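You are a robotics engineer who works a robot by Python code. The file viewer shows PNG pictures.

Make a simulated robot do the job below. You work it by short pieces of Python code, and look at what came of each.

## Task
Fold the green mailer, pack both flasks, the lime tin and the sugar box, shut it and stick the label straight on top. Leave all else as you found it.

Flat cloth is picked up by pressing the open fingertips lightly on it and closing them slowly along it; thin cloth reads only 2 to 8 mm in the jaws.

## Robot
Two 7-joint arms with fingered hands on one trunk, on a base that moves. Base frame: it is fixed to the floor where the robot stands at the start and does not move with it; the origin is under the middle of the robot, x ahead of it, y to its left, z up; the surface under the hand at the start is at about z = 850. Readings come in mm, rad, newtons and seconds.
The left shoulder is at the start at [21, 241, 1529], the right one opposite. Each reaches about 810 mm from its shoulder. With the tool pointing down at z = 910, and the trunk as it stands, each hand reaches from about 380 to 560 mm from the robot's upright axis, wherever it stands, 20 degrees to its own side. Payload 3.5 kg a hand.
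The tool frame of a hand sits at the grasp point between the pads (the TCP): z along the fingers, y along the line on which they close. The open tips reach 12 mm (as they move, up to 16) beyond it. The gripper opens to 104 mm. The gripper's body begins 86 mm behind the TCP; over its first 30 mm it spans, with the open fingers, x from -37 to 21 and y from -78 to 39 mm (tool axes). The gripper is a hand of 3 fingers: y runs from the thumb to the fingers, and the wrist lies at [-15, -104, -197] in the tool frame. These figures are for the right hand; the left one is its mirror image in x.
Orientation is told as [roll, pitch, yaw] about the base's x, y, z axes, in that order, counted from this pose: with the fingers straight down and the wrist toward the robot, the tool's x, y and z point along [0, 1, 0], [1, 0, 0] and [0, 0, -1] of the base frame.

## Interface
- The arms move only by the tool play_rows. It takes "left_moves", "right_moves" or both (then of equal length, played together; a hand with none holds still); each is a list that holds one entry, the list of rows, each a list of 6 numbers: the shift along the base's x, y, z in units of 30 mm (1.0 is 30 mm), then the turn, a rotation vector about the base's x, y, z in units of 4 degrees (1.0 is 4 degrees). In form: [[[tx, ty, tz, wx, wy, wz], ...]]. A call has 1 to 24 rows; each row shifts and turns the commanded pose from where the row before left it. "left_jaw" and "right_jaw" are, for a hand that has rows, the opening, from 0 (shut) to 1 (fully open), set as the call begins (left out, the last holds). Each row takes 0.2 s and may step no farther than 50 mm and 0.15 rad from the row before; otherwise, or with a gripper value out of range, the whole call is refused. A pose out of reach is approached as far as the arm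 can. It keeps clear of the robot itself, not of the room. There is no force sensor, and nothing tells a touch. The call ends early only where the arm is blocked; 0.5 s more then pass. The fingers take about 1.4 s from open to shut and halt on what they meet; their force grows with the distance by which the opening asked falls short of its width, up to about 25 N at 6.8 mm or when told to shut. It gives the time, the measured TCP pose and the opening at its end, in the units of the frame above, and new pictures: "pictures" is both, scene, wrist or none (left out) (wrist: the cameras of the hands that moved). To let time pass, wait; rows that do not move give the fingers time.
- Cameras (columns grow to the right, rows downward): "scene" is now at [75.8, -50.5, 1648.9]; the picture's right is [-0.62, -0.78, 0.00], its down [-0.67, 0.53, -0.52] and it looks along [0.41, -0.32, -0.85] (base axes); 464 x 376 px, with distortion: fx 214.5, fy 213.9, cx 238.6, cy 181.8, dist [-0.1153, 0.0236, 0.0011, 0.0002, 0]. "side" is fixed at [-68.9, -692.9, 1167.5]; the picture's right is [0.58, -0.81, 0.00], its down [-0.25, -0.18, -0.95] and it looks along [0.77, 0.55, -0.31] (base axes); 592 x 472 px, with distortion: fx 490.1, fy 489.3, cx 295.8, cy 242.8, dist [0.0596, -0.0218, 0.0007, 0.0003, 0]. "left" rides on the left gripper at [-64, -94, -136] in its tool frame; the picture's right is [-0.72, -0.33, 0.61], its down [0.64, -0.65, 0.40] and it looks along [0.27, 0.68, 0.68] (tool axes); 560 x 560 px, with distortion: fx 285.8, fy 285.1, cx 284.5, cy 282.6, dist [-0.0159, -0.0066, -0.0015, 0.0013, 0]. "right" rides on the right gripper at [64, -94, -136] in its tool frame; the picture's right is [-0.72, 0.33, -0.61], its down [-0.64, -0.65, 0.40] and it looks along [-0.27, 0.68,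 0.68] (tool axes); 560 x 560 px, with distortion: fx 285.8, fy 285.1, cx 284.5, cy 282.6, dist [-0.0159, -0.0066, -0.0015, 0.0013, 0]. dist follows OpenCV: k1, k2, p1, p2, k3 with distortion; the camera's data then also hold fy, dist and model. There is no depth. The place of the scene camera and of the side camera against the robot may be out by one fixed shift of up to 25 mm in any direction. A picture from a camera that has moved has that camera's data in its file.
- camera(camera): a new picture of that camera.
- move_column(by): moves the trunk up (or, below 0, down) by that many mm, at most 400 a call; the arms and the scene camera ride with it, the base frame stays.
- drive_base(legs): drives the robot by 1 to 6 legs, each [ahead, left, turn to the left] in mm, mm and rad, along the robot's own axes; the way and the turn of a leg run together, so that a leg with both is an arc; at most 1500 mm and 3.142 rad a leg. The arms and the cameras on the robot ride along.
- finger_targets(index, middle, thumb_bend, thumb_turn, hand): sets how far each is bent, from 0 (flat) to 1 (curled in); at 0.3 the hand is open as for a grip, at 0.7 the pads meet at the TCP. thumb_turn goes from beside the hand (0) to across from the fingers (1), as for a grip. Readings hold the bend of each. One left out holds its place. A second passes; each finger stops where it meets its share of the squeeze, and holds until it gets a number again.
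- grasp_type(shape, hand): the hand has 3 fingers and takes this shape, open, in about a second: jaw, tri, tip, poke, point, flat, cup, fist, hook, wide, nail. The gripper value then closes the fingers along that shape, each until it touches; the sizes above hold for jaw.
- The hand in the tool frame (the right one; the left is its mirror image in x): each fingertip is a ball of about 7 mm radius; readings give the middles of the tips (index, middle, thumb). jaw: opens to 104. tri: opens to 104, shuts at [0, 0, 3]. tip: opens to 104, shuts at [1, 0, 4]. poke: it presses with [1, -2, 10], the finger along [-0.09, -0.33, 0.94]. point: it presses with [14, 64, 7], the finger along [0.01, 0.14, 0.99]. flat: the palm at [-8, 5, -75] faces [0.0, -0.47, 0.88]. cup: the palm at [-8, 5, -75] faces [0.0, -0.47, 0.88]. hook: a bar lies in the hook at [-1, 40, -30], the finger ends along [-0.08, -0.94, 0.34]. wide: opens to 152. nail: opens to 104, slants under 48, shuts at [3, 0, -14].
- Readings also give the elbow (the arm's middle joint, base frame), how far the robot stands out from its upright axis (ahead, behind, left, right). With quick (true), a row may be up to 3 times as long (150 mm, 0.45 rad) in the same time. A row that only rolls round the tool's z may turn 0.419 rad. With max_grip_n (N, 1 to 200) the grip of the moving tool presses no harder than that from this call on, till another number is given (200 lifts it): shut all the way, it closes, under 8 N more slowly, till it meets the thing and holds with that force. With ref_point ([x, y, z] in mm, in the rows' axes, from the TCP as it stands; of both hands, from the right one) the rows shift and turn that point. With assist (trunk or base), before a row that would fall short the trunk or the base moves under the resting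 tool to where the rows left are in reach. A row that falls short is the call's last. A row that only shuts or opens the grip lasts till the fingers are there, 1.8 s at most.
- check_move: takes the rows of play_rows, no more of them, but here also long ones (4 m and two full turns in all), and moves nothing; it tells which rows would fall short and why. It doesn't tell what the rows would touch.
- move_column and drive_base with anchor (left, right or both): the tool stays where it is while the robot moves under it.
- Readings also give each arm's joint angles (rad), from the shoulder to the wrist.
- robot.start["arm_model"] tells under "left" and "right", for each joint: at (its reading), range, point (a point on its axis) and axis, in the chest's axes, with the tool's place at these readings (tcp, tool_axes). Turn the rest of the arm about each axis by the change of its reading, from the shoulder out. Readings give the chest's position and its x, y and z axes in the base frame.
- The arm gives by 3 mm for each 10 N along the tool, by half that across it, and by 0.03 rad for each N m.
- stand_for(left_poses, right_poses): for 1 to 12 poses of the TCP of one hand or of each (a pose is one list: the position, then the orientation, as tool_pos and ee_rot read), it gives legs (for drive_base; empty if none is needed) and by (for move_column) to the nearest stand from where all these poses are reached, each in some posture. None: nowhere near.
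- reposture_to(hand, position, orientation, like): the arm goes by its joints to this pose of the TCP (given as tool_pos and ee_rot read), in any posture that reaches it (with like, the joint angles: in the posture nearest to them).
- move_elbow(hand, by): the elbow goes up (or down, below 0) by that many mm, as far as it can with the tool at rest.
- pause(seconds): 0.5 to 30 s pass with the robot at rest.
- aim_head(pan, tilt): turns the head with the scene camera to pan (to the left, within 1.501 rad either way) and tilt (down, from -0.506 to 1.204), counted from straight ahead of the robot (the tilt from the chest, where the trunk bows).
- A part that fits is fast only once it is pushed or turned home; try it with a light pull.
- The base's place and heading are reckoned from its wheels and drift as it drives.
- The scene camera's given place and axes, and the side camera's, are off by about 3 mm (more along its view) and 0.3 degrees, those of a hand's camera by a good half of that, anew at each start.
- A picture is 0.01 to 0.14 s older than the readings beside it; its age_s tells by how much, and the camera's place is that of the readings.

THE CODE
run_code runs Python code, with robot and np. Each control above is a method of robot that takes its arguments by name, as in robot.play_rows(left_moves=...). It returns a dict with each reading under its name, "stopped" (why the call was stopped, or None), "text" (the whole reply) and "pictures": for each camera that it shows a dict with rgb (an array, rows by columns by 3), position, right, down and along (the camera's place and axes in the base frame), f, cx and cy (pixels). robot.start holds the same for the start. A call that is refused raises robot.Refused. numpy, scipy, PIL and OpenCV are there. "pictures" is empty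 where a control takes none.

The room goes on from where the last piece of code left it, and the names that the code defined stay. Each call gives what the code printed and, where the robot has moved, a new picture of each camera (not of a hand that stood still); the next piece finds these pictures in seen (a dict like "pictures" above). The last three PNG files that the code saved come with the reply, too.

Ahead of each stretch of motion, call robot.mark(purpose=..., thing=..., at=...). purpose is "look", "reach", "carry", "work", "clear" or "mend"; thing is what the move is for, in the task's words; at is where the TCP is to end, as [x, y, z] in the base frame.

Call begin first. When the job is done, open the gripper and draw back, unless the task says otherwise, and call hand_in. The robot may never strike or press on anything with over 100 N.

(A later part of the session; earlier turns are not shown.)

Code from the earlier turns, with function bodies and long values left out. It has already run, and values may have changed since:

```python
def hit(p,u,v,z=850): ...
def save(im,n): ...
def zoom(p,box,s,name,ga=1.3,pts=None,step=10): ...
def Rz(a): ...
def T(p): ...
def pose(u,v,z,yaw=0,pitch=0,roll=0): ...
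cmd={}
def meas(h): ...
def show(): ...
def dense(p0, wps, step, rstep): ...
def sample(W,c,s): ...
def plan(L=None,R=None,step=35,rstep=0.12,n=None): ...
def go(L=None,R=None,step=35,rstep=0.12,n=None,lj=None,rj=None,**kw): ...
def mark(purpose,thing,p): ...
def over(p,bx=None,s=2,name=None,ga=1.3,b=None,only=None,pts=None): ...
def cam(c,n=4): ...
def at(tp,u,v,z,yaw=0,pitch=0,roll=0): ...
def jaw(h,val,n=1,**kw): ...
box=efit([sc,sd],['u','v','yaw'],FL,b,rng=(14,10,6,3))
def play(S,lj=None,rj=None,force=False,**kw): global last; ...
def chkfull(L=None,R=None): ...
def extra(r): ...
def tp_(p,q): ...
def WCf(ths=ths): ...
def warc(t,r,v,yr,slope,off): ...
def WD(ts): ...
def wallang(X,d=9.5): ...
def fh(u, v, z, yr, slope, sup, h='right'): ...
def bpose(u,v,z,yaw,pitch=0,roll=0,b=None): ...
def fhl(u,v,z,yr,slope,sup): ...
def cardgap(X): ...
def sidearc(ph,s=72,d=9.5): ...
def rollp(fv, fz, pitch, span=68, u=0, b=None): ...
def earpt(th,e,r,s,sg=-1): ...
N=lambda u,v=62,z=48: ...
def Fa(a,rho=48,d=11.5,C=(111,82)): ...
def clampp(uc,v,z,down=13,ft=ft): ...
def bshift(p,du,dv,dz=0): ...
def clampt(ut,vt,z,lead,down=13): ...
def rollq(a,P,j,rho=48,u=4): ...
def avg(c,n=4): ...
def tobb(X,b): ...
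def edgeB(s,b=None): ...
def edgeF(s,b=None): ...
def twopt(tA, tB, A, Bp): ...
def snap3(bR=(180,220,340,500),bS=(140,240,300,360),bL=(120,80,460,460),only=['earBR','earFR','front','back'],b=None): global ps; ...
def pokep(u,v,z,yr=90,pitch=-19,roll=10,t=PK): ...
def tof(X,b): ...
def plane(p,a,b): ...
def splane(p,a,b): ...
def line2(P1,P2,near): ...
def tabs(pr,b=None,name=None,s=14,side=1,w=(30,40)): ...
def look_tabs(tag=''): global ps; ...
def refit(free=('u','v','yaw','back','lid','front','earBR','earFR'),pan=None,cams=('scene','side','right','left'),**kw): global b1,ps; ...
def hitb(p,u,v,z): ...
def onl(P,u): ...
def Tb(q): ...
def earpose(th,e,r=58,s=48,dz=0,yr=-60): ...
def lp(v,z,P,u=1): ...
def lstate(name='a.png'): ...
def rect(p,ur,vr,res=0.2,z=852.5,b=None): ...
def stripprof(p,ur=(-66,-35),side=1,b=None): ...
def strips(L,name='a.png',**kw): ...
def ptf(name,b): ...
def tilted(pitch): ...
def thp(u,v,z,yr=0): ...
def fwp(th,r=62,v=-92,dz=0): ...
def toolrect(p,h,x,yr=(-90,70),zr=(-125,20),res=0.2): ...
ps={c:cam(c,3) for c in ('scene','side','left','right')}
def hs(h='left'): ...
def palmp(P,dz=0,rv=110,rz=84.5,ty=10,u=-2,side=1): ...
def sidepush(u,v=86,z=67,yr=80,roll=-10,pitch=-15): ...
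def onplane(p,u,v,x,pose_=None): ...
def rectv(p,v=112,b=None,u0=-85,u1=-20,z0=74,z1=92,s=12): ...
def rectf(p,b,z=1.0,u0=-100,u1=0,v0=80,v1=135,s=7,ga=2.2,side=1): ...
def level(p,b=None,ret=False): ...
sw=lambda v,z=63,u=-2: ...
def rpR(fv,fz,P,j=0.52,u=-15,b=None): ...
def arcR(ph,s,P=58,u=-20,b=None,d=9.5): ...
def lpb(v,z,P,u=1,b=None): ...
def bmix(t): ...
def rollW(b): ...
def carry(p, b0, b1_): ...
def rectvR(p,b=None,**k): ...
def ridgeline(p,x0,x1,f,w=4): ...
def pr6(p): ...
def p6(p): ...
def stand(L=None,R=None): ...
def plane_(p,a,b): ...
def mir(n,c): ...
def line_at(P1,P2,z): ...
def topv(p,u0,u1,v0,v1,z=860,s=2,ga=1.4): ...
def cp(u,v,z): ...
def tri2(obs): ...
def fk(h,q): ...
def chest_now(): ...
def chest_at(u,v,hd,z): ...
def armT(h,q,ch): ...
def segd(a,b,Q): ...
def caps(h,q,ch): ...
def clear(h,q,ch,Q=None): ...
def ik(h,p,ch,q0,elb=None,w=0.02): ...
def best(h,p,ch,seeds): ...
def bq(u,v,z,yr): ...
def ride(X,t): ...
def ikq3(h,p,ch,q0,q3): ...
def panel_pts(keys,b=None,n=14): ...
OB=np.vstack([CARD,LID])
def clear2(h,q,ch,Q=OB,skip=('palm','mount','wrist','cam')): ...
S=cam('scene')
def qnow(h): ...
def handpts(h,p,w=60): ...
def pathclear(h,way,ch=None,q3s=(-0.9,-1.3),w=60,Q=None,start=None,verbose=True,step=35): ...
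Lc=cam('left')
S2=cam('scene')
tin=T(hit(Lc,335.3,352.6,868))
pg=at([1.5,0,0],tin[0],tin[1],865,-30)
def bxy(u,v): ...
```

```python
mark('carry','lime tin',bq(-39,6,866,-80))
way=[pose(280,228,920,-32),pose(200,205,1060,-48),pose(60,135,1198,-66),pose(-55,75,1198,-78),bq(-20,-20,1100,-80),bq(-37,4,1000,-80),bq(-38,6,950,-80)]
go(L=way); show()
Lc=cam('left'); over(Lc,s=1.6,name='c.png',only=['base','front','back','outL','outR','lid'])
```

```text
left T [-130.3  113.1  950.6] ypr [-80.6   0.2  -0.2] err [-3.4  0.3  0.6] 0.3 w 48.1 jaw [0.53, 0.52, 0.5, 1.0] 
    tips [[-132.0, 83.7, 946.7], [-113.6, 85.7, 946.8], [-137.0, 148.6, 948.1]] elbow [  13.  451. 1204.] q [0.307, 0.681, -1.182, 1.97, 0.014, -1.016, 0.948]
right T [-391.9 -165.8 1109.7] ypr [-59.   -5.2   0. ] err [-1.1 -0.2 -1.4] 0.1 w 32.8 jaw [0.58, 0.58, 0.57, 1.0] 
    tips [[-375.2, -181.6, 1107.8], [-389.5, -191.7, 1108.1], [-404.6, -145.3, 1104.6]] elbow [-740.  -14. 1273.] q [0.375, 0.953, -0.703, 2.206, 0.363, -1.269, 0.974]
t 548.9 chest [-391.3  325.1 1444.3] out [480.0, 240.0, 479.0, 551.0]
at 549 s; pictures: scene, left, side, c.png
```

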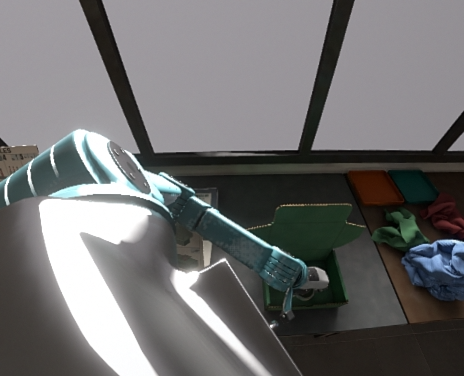

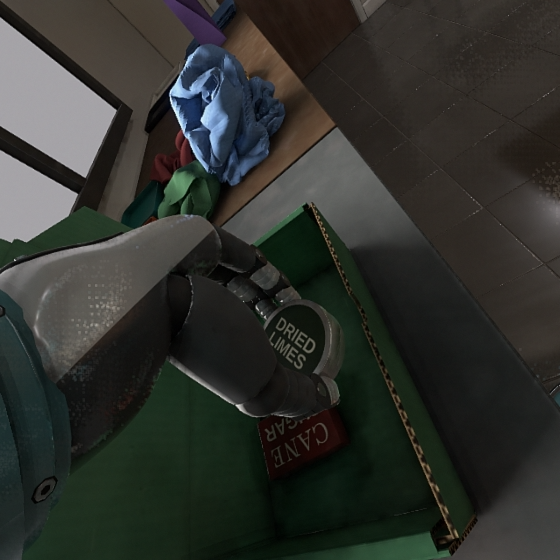

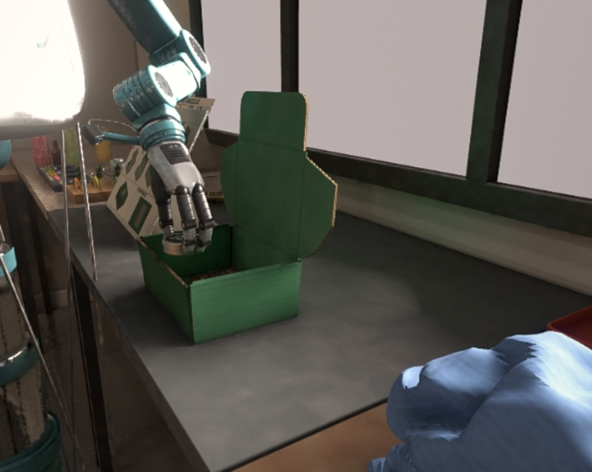

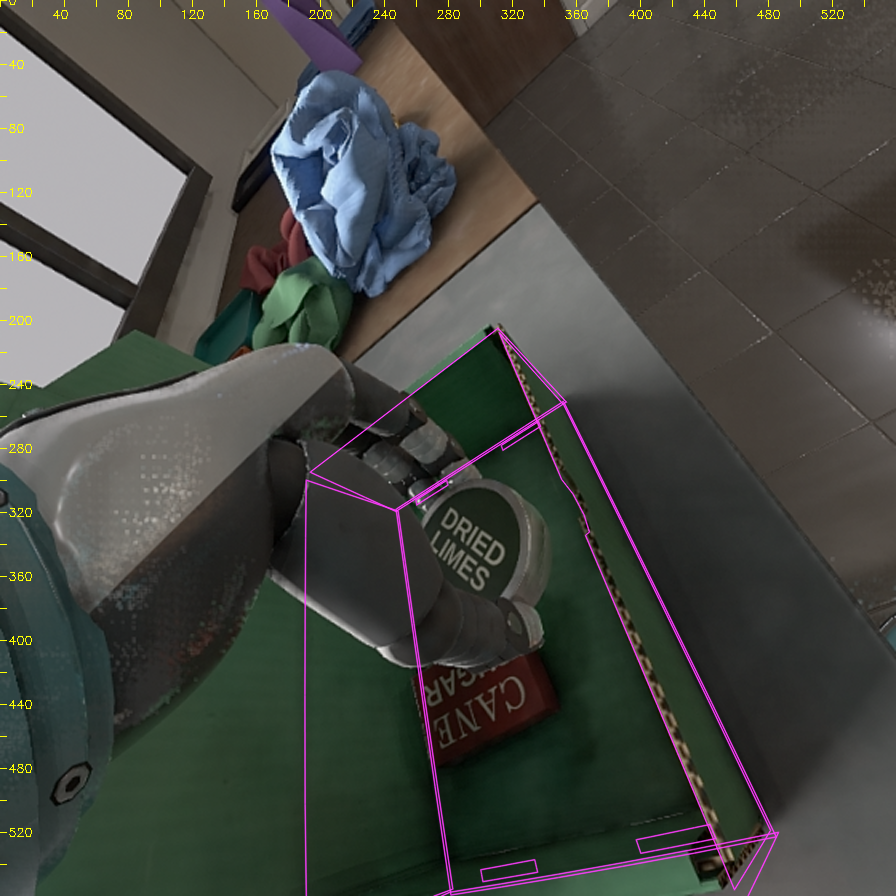

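```python
zoom(Lc,(230,380,370,500),6,'c.png',ga=1.8)
def tob(X): return tobb(X) if False else np.array([*(Rz(-np.radians(box['yaw']))@(np.array([X[0]-box['u'],X[1]-box['v'],0])))[:2],X[2]])
pl=ps['left']
for z in(868,872):
    print(z,[np.round(tob(T(hit(Lc,u,v,z)))).tolist() for u,v in((337,443),(268,478))],[np.round(tob(T(hit(pl,u,v,z)))).tolist() for u,v in((417,480),(476,453),(506,503),(443,530))])
print(np.round(tob(T(hit(Lc,350,443,853)))))
```

```text
868 [[-7.0, 52.0, 868.0], [65.0, 60.0, 868.0]] [[67.0, 13.0, 868.0], [-7.0, 8.0, 868.0], [-8.0, 55.0, 868.0], [63.0, 62.0, 868.0]]
872 [[-9.0, 53.0, 872.0], [62.0, 61.0, 872.0]] [[65.0, 13.0, 872.0], [-8.0, 8.0, 872.0], [-8.0, 54.0, 872.0], [62.0, 61.0, 872.0]]
[-10.  53. 853.]
at 549 s; pictures: c.png
```

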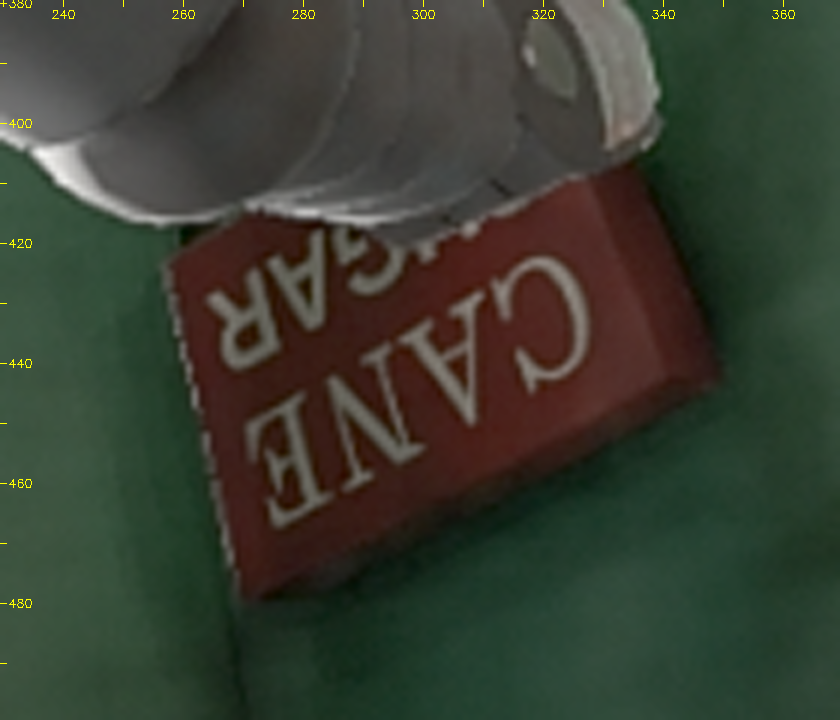

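```python
pm=meas('left'); c=hit(Lc,296,341.5,pm[0][2]+4.7); off=pm[1].T@(c-pm[0]); print(off)
zoom(Lc,(250,290,360,400),8,'c.png',ga=1.5,pts=np.array([c+[27*np.cos(a),27*np.sin(a),0] for a in np.linspace(0,6.28,17)]))
way=[bq(-37,24,905,-80),bq(-37,26,866,-80)]
o=pathclear('left',way,w=52,q3s=(-0.9,-1.2,-1.4))
```

```text
[-2.0394755  -3.46572462 -4.68007727]
[-126.0, 124.0, 923.0] (0, (52, 'elbow'), np.float64(1.89)) (0, (36, 'elbow'), np.float64(1.89)) (0, (38, 'elbow'), np.float64(1.89)) 100
[-126.0, 131.0, 895.0] (0, (51, 'elbow'), np.float64(1.8)) (0, (33, 'elbow'), np.float64(1.8)) (0, (30, 'elbow'), np.float64(1.8)) 99
[-126.0, 133.0, 866.0] (0, (50, 'elbow'), np.float64(1.68)) (0, (32, 'elbow'), np.float64(1.68)) (0, (26, 'elbow'), np.float64(1.68)) 99
at 549 s; pictures: c.png
```

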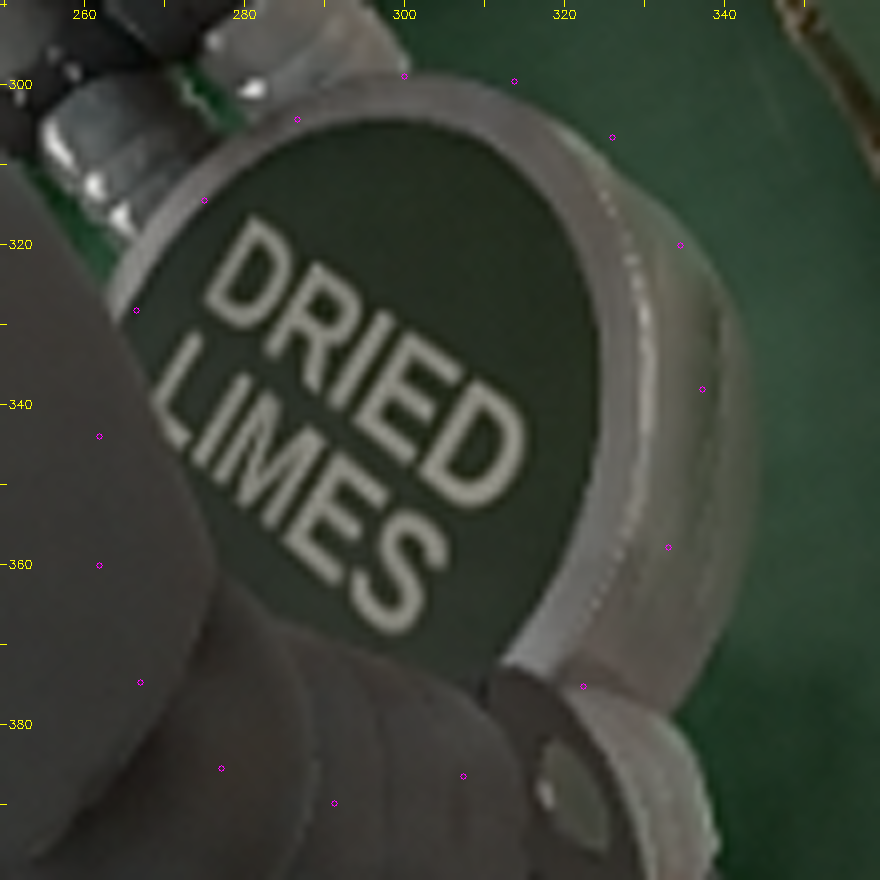

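```python
pd=bq(-36,24,865.5,-80)
mark('carry','lime tin',pd)
go(L=[bq(-36,22,905,-80),pd],step=24); hs('left')
mark('clear','lime tin',bq(-30,15,1000,-80))
jaw('left',0.64,n=3); hs('left')
Lc=cam('left'); zoom(Lc,(150,200,450,500),3,'c.png',ga=1.6)
```

```text
left TCP box [-37.8  22.9  15.2] err [-1.8 -1.1  1.2] ang 0.4 bend [0.56, 0.52, 0.51, 1.0] w 45.0
   tips box [[-39.7, -3.8, 11.2], [-20.7, -4.3, 11.4], [-44.4, 55.4, 12.2]] tool [[-6.6, 25.9, 3.9], [12.0, 29.8, 3.6], [-0.6, -33.1, 3.1]]
left TCP box [-37.8  22.6  15.6] err [-1.8 -1.4  1.6] ang 0.4 bend [0.45, 0.44, 0.45, 0.99] w 67.1
   tips box [[-36.3, -18.0, 10.8], [-19.5, -15.4, 10.2], [-45.7, 64.2, 12.5]] tool [[-5.7, 40.2, 4.7], [11.2, 40.7, 5.2], [-0.3, -42.3, 3.3]]
at 552 s; pictures: scene, left, side, c.png
```

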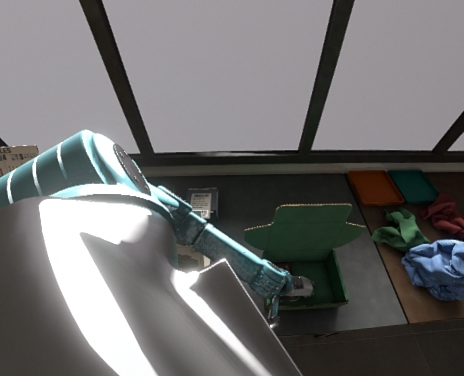

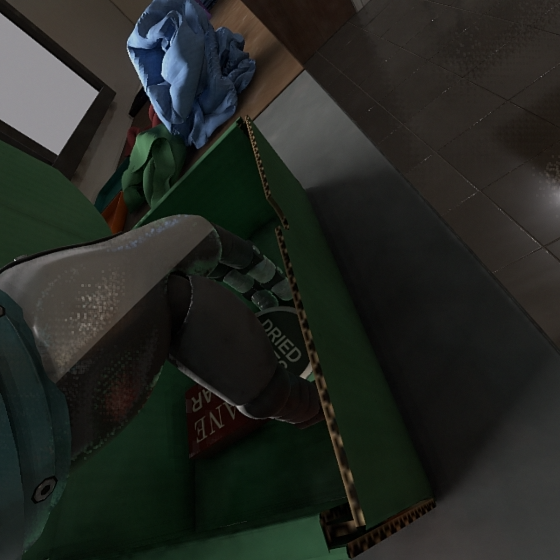

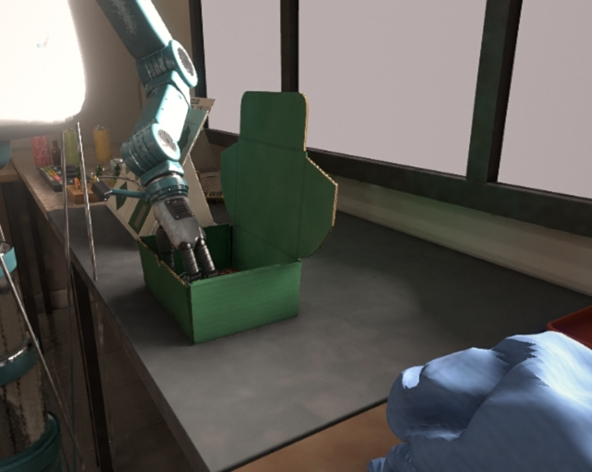

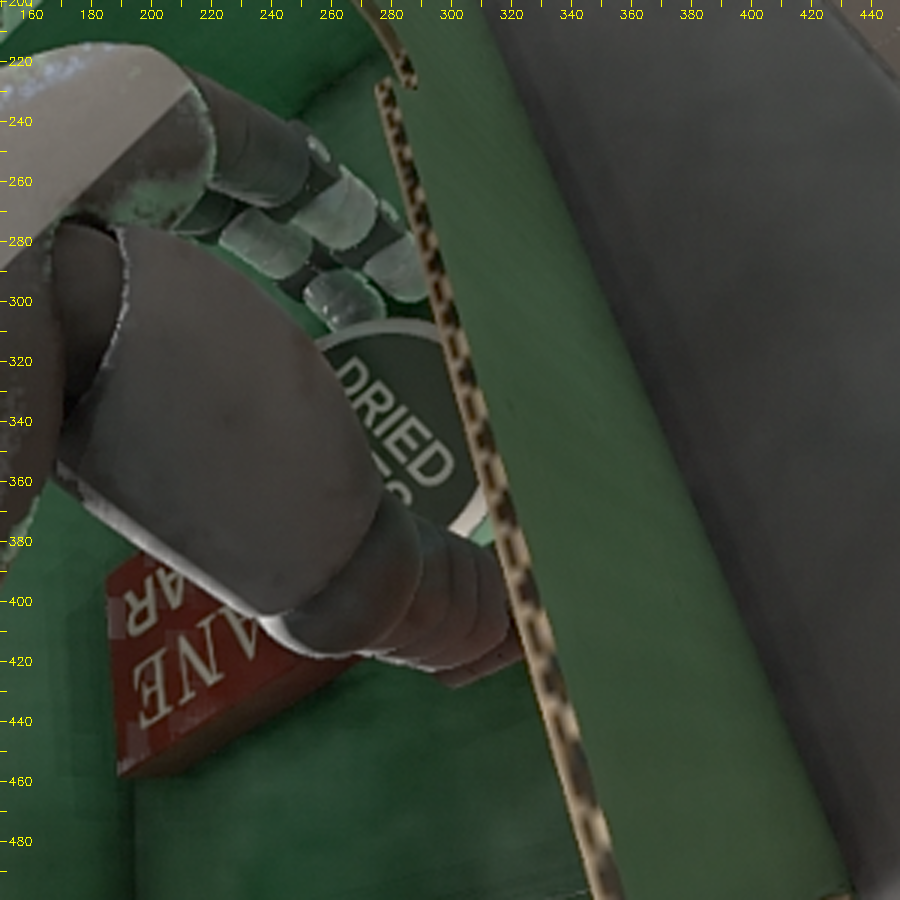

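```python
im=topv(S2,180,400,520,720,z=866,s=4,ga=2.0); save(im,'a.png')
gf=np.array([282,620])
way=[bq(-36,22,960,-80),bq(-20,-15,1090,-80),pose(-55,75,1195,-78),pose(55,140,1195,-62),pose(190,330,1120,-25),pose(265,540,1020,5),pose(gf[0]-3,gf[1]-3,930,15),pose(gf[0],gf[1],864,15)]
o=pathclear('left',way,w=70,q3s=(-0.5,-0.9,-1.3));print(chkfull(L=way))
```

```text
[-125.0, 130.0, 900.0] (0, (87, 'mount'), np.float64(1.82)) (0, (51, 'elbow'), np.float64(1.82)) (0, (31, 'elbow'), np.float64(1.82)) 97
[-125.0, 129.0, 935.0] (0, (89, 'mount'), np.float64(1.95)) (0, (52, 'elbow'), np.float64(1.95)) (0, (38, 'elbow'), np.float64(1.95)) 97
[-124.0, 126.0, 970.0] (0, (88, 'mount'), np.float64(2.07)) (0, (51, 'elbow'), np.float64(2.07)) (0, (50, 'elbow'), np.float64(2.07)) 98
[-120.0, 116.0, 1003.0] (0, (86, 'mount'), np.float64(2.15)) (0, (50, 'elbow'), np.float64(2.15)) (0, (65, 'elbow'), np.float64(2.15)) 97
[-116.0, 107.0, 1036.0] (0, (83, 'mount'), np.float64(2.22)) (0, (51, 'elbow'), np.float64(2.22)) (0, (83, 'mount'), np.float64(2.22)) 93
[-112.0, 97.0, 1070.0] (0, (82, 'elbow'), np.float64(2.27)) (0, (55, 'elbow'), np.float64(2.27)) (0, (84, 'mount'), np.float64(2.27)) 90
[-103.0, 90.0, 1102.0] (0, (68, 'elbow'), np.float64(2.31)) (0, (67, 'elbow'), np.float64(2.31)) (0, (82, 'palm'), np.float64(2.31)) 83
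[-87.0, 85.0, 1133.0] (0, (51, 'elbow'), np.float64(2.33)) (0, (79, 'palm'), np.float64(2.33)) (0, (79, 'palm'), np.float64(2.33)) 68
[-71.0, 80.0, 1164.0] (0, (49, 'elbow'), np.float64(2.34)) (0, (86, 'palm'), np.float64(2.34)) (0, (86, 'palm'), np.float64(2.34)) 53
[-55.0, 75.0, 1194.0] (0, (63, 'elbow'), np.float64(2.33)) (0, (103, 'palm'), np.float64(2.33)) (0, (103, 'palm'), np.float64(2.33)) 48
[-26.0, 92.0, 1195.0] (0, (83, 'elbow'), np.float64(2.35)) (0, (93, 'palm'), np.float64(2.35)) (0, (93, 'palm'), np.float64(2.35)) 28
[4.0, 110.0, 1195.0] (0, (90, 'palm'), np.float64(2.36)) (0, (90, 'palm'), np.float64(2.36)) (0, (90, 'palm'), np.float64(2.36)) 25
[35.0, 128.0, 1195.0] (0, (95, 'palm'), np.float64(2.35)) (0, (95, 'palm'), np.float64(2.35)) (0, (95, 'palm'), np.float64(2.35)) 26
[61.0, 149.0, 1192.0] (0, (103, 'palm'), np.float64(2.35)) (0, (103, 'palm'), np.float64(2.35)) (0, (103, 'palm'), np.float64(2.35)) 32
[80.0, 176.0, 1181.0] (0, (105, 'palm'), np.float64(2.37)) (0, (105, 'palm'), np.float64(2.37)) (0, (105, 'palm'), np.float64(2.37)) 42
[100.0, 203.0, 1170.0] (0, (111, 'palm'), np.float64(2.37)) (0, (111, 'palm'), np.float64(2.37)) (0, (111, 'palm'), np.float64(2.37)) 63
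[119.0, 230.0, 1159.0] (0, (122, 'mount'), np.float64(2.36)) (0, (122, 'mount'), np.float64(2.36)) (0, (122, 'mount'), np.float64(2.36)) 88
[138.0, 257.0, 1149.0] (0, (125, 'cam'), np.float64(2.34)) (0, (125, 'cam'), np.float64(2.34)) (0, (125, 'cam'), np.float64(2.34)) 115
[157.0, 284.0, 1138.0] (0, (127, 'cam'), np.float64(2.31)) (0, (127, 'cam'), np.float64(2.31)) (0, (127, 'cam'), np.float64(2.31)) 115
[177.0, 311.0, 1127.0] (0, (135, 'cam'), np.float64(2.26)) (0, (135, 'cam'), np.float64(2.26)) (0, (135, 'cam'), np.float64(2.26)) 107
[193.0, 339.0, 1116.0] (0, (132, 'mount'), np.float64(2.22)) (0, (132, 'mount'), np.float64(2.22)) (0, (132, 'mount'), np.float64(2.22)) 104
[204.0, 369.0, 1101.0] (0, (123, 'mount'), np.float64(2.17)) (0, (123, 'mount'), np.float64(2.17)) (0, (123, 'mount'), np.float64(2.17)) 101
[215.0, 399.0, 1087.0] (1, (116, 'cam'), np.float64(2.12)) (0, (116, 'cam'), np.float64(2.12)) (0, (116, 'cam'), np.float64(2.12)) 107
[225.0, 429.0, 1073.0] (1, (105, 'cam'), np.float64(2.06)) (0, (105, 'cam'), np.float64(2.06)) (0, (105, 'cam'), np.float64(2.06)) 117
[236.0, 459.0, 1058.0] (1, (101, 'cam'), np.float64(1.98)) (0, (101, 'cam'), np.float64(1.98)) (0, (101, 'cam'), np.float64(1.98)) 126
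[247.0, 489.0, 1044.0] (2, (101, 'cam'), np.float64(1.9)) (0, (102, 'cam'), np.float64(1.9)) (0, (102, 'cam'), np.float64(1.9)) 136
[258.0, 519.0, 1030.0] (3, (106, 'cam'), np.float64(1.8)) (0, (106, 'cam'), np.float64(1.8)) (0, (106, 'cam'), np.float64(1.8)) 146
[266.0, 547.0, 1012.0] (4, (100, 'wrist'), np.float64(1.7)) (1, (99, 'wrist'), np.float64(1.7)) (0, (99, 'wrist'), np.float64(1.7)) 156
[270.0, 570.0, 985.0] (4, (85, 'wrist'), np.float64(1.58)) (1, (85, 'wrist'), np.float64(1.58)) (0, (85, 'wrist'), np.float64(1.58)) 165
[274.0, 592.0, 959.0] (1, (75, 'wrist'), np.float64(1.44)) (0, (75, 'wrist'), np.float64(1.44)) (0, (75, 'wrist'), np.float64(1.44)) 177
[279.0, 615.0, 933.0] (0, (70, 'wrist'), np.float64(1.28)) (0, (70, 'wrist'), np.float64(1.28)) (0, (70, 'wrist'), np.float64(1.28)) 193
[280.0, 618.0, 899.0] (0, (65, 'fore'), np.float64(1.11)) (0, (69, 'fore'), np.float64(1.11)) (0, (69, 'wrist'), np.float64(1.11)) 212
[282.0, 620.0, 864.0] (0, (42, 'fore'), np.float64(0.88)) (0, (51, 'fore'), np.float64(0.88)) (0, (57, 'fore'), np.float64(0.88)) 231
every row is in reach
at 552 s; pictures: scene, side, a.png
```

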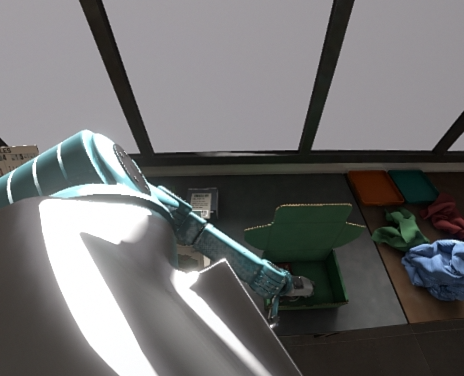

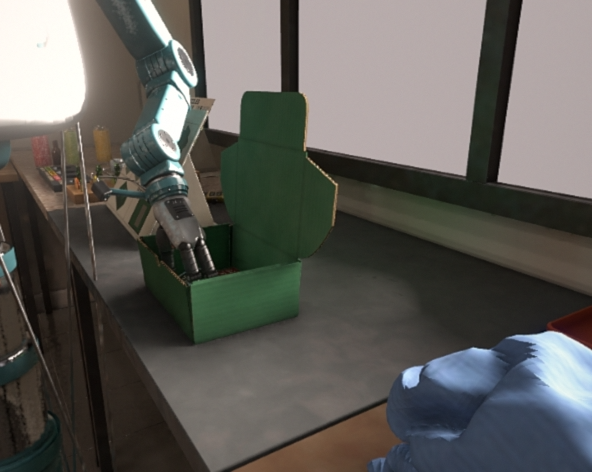

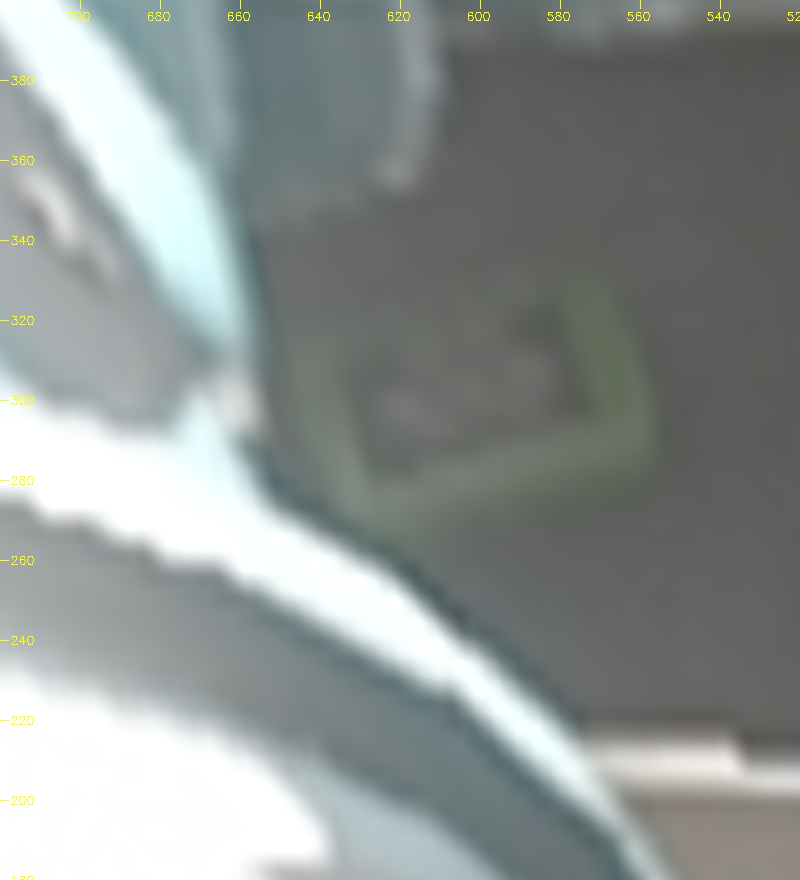

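```python
gf=np.array([296,601])
way=[bq(-36,22,960,-80),bq(-20,-15,1090,-80),pose(-55,75,1195,-78),pose(55,140,1195,-62),pose(190,330,1120,-25),pose(275,530,1020,5),pose(gf[0]-2,gf[1]-2,925,14)]
mark('reach','green flask',pose(gf[0],gf[1],865,14))
Sx=plan(L=way); n1=4
play({'left':Sx['left'][:24]},0.68,None); 
if len(Sx['left'])>24: play({'left':Sx['left'][24:]},0.72,None)
show()
Lc=cam('left'); S3=cam('scene'); zoom(Lc,(200,200,460,480),3,'c.png',ga=1.7); zoom(S3,(255,240,355,320),8,'a.png',ga=1.7)
```

```text
left T [290.7 597.2 926.2] ypr [14.1  0.2 -0.1] err [-3.3 -1.8  1.2] 0.2 w 75.7 jaw [0.41, 0.41, 0.41, 0.99] 
    tips [[335.0, 602.2, 921.9], [329.9, 618.8, 922.5], [247.1, 586.4, 923.2]] elbow [  83.  577. 1380.] q [0.293, 1.459, -1.689, 1.225, -0.11, -0.375, 2.916]
right T [-392.  -165.9 1109.6] ypr [-59.   -5.2   0. ] err [-1.2 -0.4 -1.5] 0.1 w 32.8 jaw [0.58, 0.58, 0.57, 1.0] 
    tips [[-375.3, -181.7, 1107.7], [-389.5, -191.8, 1108.0], [-404.6, -145.5, 1104.5]] elbow [-740.  -14. 1273.] q [0.375, 0.955, -0.703, 2.206, 0.363, -1.271, 0.974]
t 559.2 chest [-391.4  324.9 1444. ] out [480.0, 240.0, 799.0, 551.0]
at 559 s; pictures: scene, left, side, c.png, a.png
```

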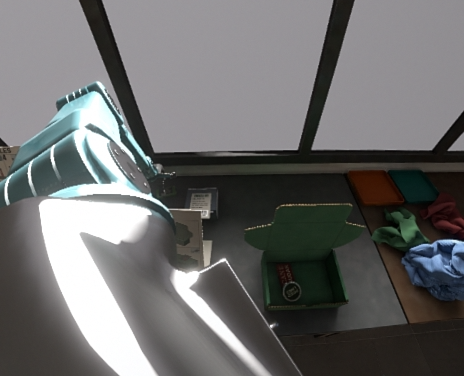

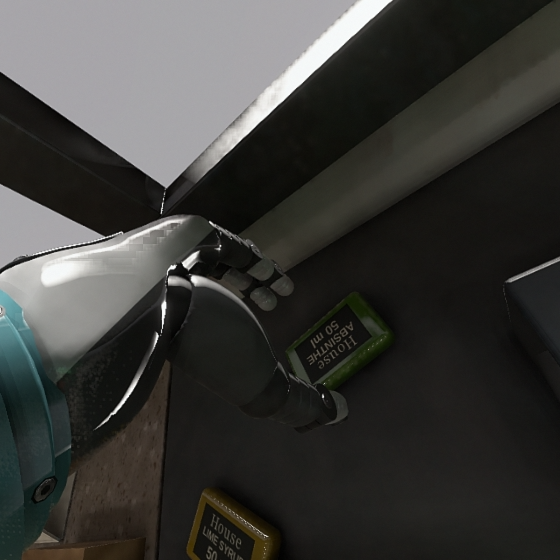

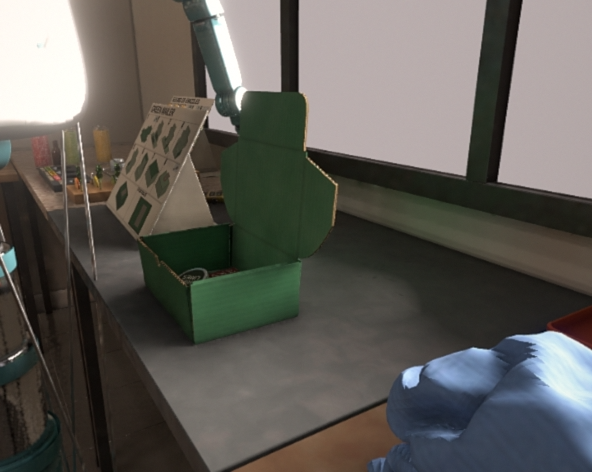

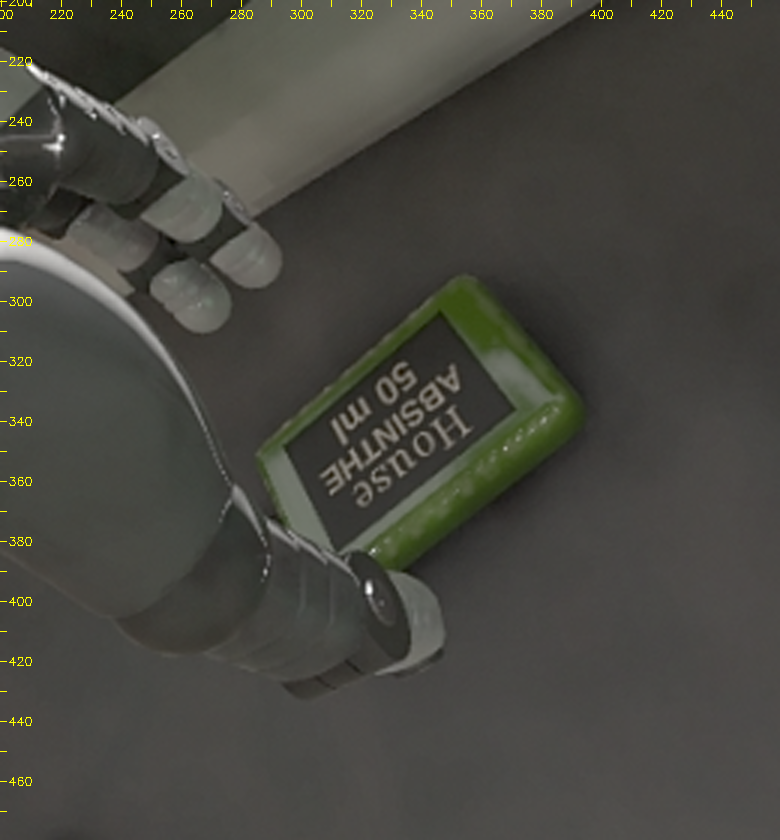

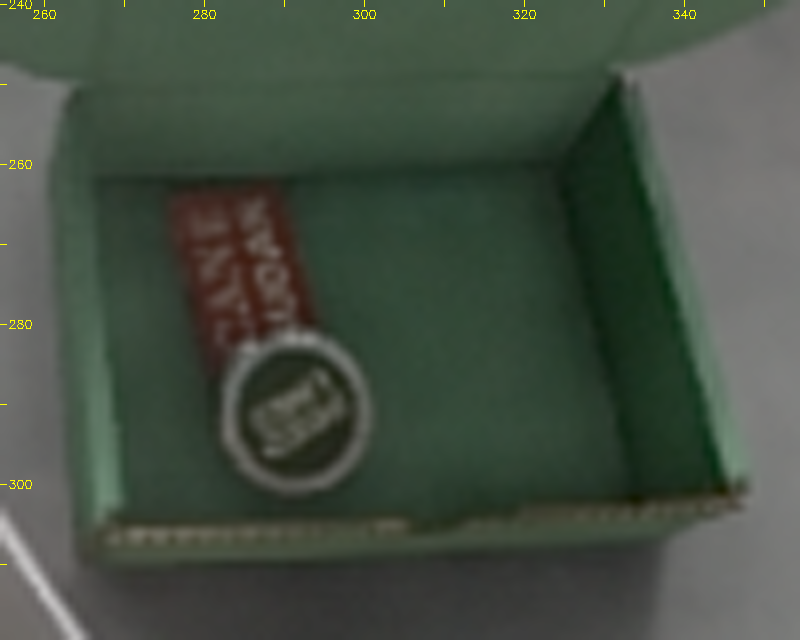

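```python
Lg=Lc
im=topv(Lg,120,360,520,800,z=870,s=3.5,ga=2.0); save(im,'a.png')
for z in(866,870,874):
    print(z,[np.round(T(hit(Lg,u,v,z))[:2],1).tolist() for u,v in((346,303),(372,336),(294,348))])
# flask label corners in the head picture
zoom(S2,(150,178,185,205),24,'b.png',ga=2.0,step=5,pts=np.array([hit(Lg,u,v,870) for u,v in((346,303),(372,336),(294,348))]))
```

```text
866 [[334.0, 579.5], [299.3, 568.4], [316.6, 636.6]]
870 [[331.6, 578.1], [297.6, 567.3], [314.6, 634.1]]
874 [[329.2, 576.7], [295.9, 566.1], [312.5, 631.5]]
at 559 s; pictures: a.png, b.png
```

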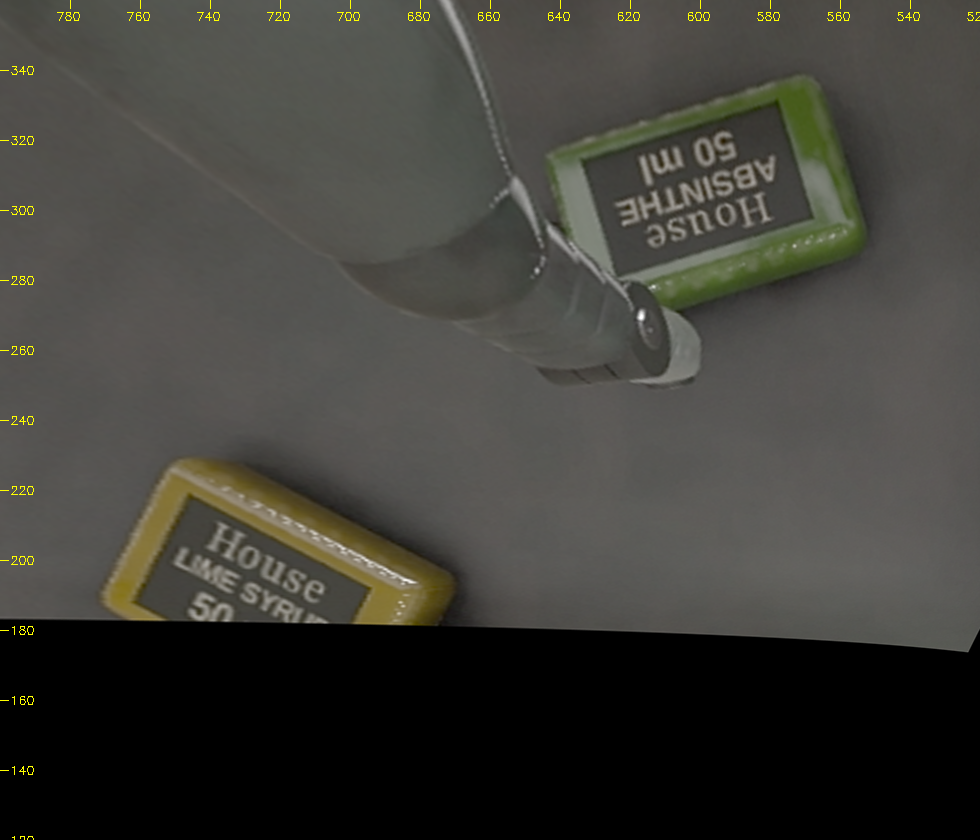

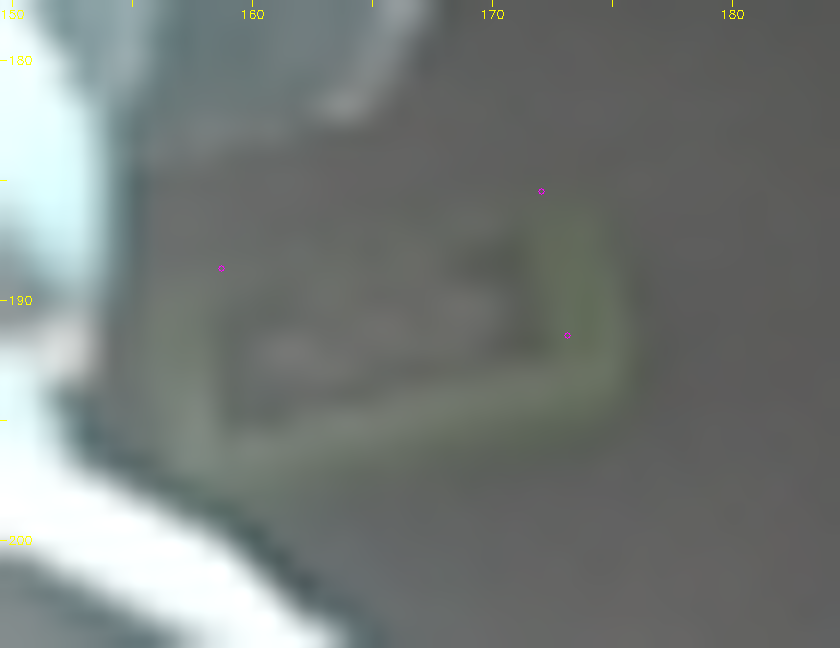

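```python
amber=(np.array([189.9,728.1]),62.5)
pg=pose(309,603,864,17)
mark('reach','green flask',pg)
go(L=[pose(308,602.5,895,17),pg],step=24); 
print(np.round(T(meas('left')[0]),1))
jaw('left',0,n=2,max_grip_n=10); show()
Lc=cam('left'); zoom(Lc,(200,220,420,440),4,'c.png',ga=1.7)
```

```text
[306.9 601.7 864.2]
left T [307.  601.6 864.1] ypr [16.8  0.3  0. ] err [-2.  -1.4  0.1] 0.3 w 50.4 jaw [0.53, 0.52, 0.49, 1.0] 
    tips [[336.4, 604.7, 860.4], [334.2, 621.4, 861.0], [272.2, 591.9, 861.4]] elbow [  62.  551. 1300.] q [0.18, 1.168, -1.555, 0.756, -0.038, -0.204, 2.864]
right T [-391.8 -165.8 1109.5] ypr [-59.   -5.2   0. ] err [-1.  -0.3 -1.6] 0.1 w 32.8 jaw [0.58, 0.58, 0.57, 1.0] 
    tips [[-375.1, -181.7, 1107.6], [-389.3, -191.7, 1107.9], [-404.4, -145.4, 1104.4]] elbow [-740.  -14. 1273.] q [0.375, 0.955, -0.703, 2.206, 0.363, -1.271, 0.974]
t 562.2 chest [-391.1  325.  1444. ] out [480.0, 240.0, 809.0, 551.0]
at 562 s; pictures: scene, left, side, c.png
```

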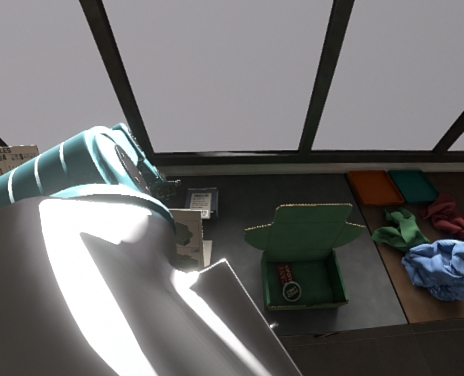

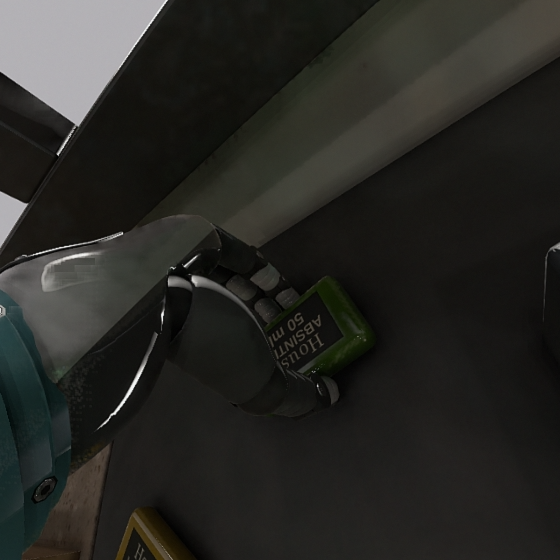

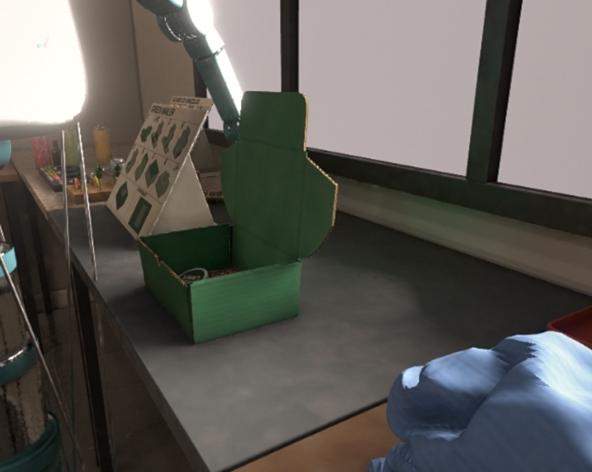

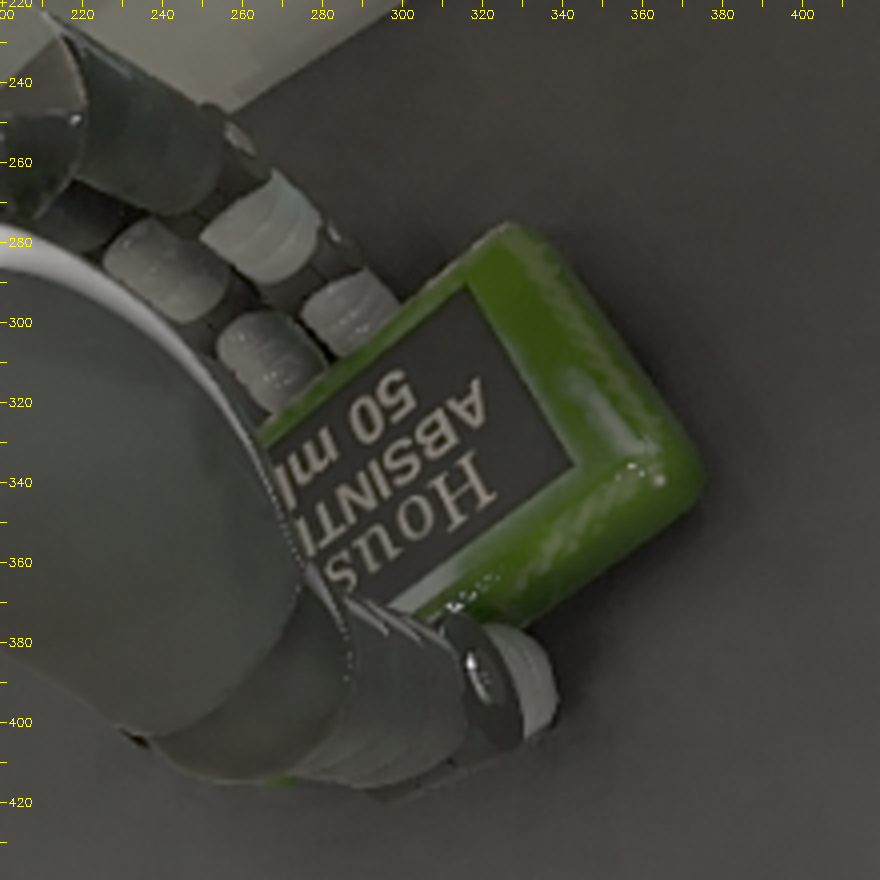

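```python
for yr in(-86,):
    way=[pose(303,598,925,15),pose(275,530,1020,5),pose(190,330,1120,-25),pose(70,135,1200,-60),pose(-75,60,1200,-76),bq(-10,-45,1110,yr),bq(-5,-45,950,yr),bq(-5,-45,866,yr)]
    o=pathclear('left',way,w=52,q3s=(-0.7,-1.0,-1.4),verbose=False)
    for r in o[12:]: print(*r)
    print(chkfull(L=way))
    W,c=dense(cmd['left'],way,35,0.12)
    fl=np.array([[x,y,z] for x in(-42,0,42,62) for y in(-26,26) for z in(14,-6)])
    print([round(min(np.min(np.linalg.norm(OB-T(p[0]+p[1]@f),axis=1)) for f in fl)) for p in [sample(W,c,s) for s in np.arange(0,c[-1],1)]])
```

```text
[178.0, 311.0, 1128.0] (0, (135, 'cam'), np.float64(2.26)) (0, (135, 'cam'), np.float64(2.26)) (0, (135, 'cam'), np.float64(2.26)) 117
[161.0, 283.0, 1139.0] (0, (128, 'cam'), np.float64(2.3)) (0, (128, 'cam'), np.float64(2.3)) (0, (128, 'cam'), np.float64(2.3)) 126
[144.0, 255.0, 1151.0] (0, (126, 'cam'), np.float64(2.32)) (0, (126, 'cam'), np.float64(2.32)) (0, (126, 'cam'), np.float64(2.32)) 120
[127.0, 228.0, 1162.0] (0, (127, 'mount'), np.float64(2.34)) (0, (127, 'mount'), np.float64(2.34)) (0, (127, 'mount'), np.float64(2.34)) 95
[110.0, 200.0, 1173.0] (0, (120, 'mount'), np.float64(2.34)) (0, (120, 'mount'), np.float64(2.34)) (0, (120, 'mount'), np.float64(2.34)) 72
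[93.0, 173.0, 1184.0] (0, (116, 'palm'), np.float64(2.33)) (0, (116, 'palm'), np.float64(2.33)) (0, (116, 'palm'), np.float64(2.33)) 57
[76.0, 145.0, 1196.0] (0, (114, 'palm'), np.float64(2.31)) (0, (114, 'palm'), np.float64(2.31)) (0, (114, 'palm'), np.float64(2.31)) 48
[51.0, 125.0, 1200.0] (0, (106, 'palm'), np.float64(2.31)) (0, (106, 'palm'), np.float64(2.31)) (0, (106, 'palm'), np.float64(2.31)) 36
[21.0, 109.0, 1200.0] (0, (97, 'palm'), np.float64(2.33)) (0, (97, 'palm'), np.float64(2.33)) (0, (97, 'palm'), np.float64(2.33)) 31
[-10.0, 94.0, 1200.0] (0, (95, 'palm'), np.float64(2.34)) (0, (95, 'palm'), np.float64(2.34)) (0, (95, 'palm'), np.float64(2.34)) 30
[-40.0, 78.0, 1200.0] (0, (102, 'palm'), np.float64(2.33)) (0, (102, 'palm'), np.float64(2.33)) (0, (102, 'palm'), np.float64(2.33)) 40
[-71.0, 62.0, 1200.0] (0, (91, 'elbow'), np.float64(2.32)) (0, (115, 'palm'), np.float64(2.32)) (0, (115, 'palm'), np.float64(2.32)) 64
[-83.0, 60.0, 1172.0] (0, (71, 'elbow'), np.float64(2.29)) (0, (100, 'palm'), np.float64(2.29)) (0, (100, 'palm'), np.float64(2.29)) 67
[-92.0, 61.0, 1139.0] (0, (56, 'elbow'), np.float64(2.26)) (0, (87, 'palm'), np.float64(2.26)) (0, (87, 'palm'), np.float64(2.26)) 77
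[-100.0, 61.0, 1106.0] (0, (49, 'elbow'), np.float64(2.21)) (0, (82, 'mount'), np.float64(2.21)) (0, (82, 'mount'), np.float64(2.21)) 86
[-98.0, 61.0, 1071.0] (0, (46, 'elbow'), np.float64(2.13)) (0, (66, 'mount'), np.float64(2.13)) (0, (66, 'mount'), np.float64(2.13)) 82
[-97.0, 61.0, 1037.0] (0, (47, 'elbow'), np.float64(2.05)) (0, (59, 'mount'), np.float64(2.05)) (0, (59, 'mount'), np.float64(2.05)) 81
[-96.0, 61.0, 1003.0] (0, (51, 'elbow'), np.float64(1.96)) (0, (47, 'fore'), np.float64(1.96)) (0, (44, 'fore'), np.float64(1.96)) 78
[-95.0, 61.0, 969.0] (0, (47, 'wrist'), np.float64(1.85)) (0, (39, 'fore'), np.float64(1.85)) (0, (29, 'fore'), np.float64(1.85)) 76
[-95.0, 61.0, 934.0] (0, (46, 'wrist'), np.float64(1.73)) (0, (37, 'fore'), np.float64(1.73)) (0, (23, 'fore'), np.float64(1.73)) 71
[-95.0, 61.0, 900.0] (0, (44, 'wrist'), np.float64(1.6)) (0, (37, 'elbow'), np.float64(1.6)) (0, (24, 'fore'), np.float64(1.6)) 71
[-95.0, 61.0, 866.0] (0, (43, 'wrist'), np.float64(1.44)) (0, (37, 'fore'), np.float64(1.44)) (0, (26, 'fore'), np.float64(1.44)) 71
every row is in reach
[300, 281, 261, 243, 224, 207, 195, 180, 162, 146, 137, 133, 132, 133, 112, 85, 61, 42, 31, 30, 29, 30, 30, 29, 28, 33, 43, 44, 40, 37, 35, 31, 35, 59]
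at 562 s; pictures: scene, side
```

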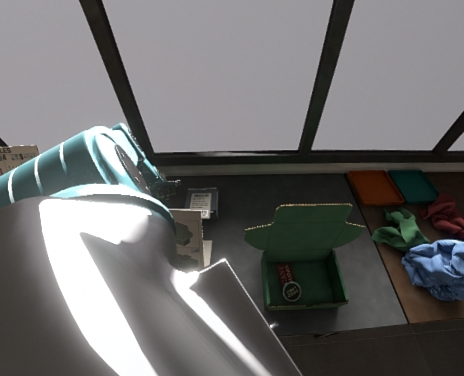

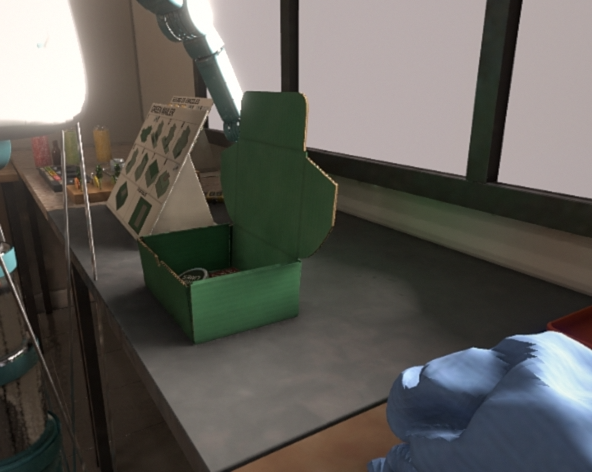

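```python
mark('carry','green flask',bq(-7,-45,867,-84))
way=[pose(304,599,925,16),pose(275,530,1020,5),pose(190,330,1120,-25),pose(70,135,1200,-60),pose(-75,60,1200,-76),bq(-10,-45,1110,-84),bq(-7,-45,955,-84)]
go(L=way); show()
Lc=cam('left'); over(Lc,s=1.6,name='c.png',only=['base','front','back','outL','outR','lid'])
```

```text
left T [-101.5   61.4  954.1] ypr [-84.6  -0.1  -0.2] err [-4.9  0.  -0.9] 0.3 w 45.6 jaw [0.54, 0.53, 0.53, 1.0] 
    tips [[-104.7, 32.8, 950.3], [-87.4, 33.1, 949.7], [-104.6, 94.5, 950.8]] elbow [  -0.  426. 1197.] q [0.332, 0.585, -1.005, 1.813, 0.209, -0.939, 0.635]
right T [-391.8 -165.8 1109.5] ypr [-59.   -5.2   0. ] err [-1.  -0.3 -1.6] 0.1 w 32.8 jaw [0.58, 0.58, 0.57, 1.0] 
    tips [[-375.1, -181.7, 1107.6], [-389.3, -191.7, 1107.9], [-404.4, -145.4, 1104.4]] elbow [-741.  -16. 1278.] q [0.374, 0.953, -0.703, 2.204, 0.361, -1.269, 0.974]
t 569.7 chest [-391.   324.6 1444.3] out [480.0, 240.0, 460.0, 551.0]
at 570 s; pictures: scene, left, side, c.png
```

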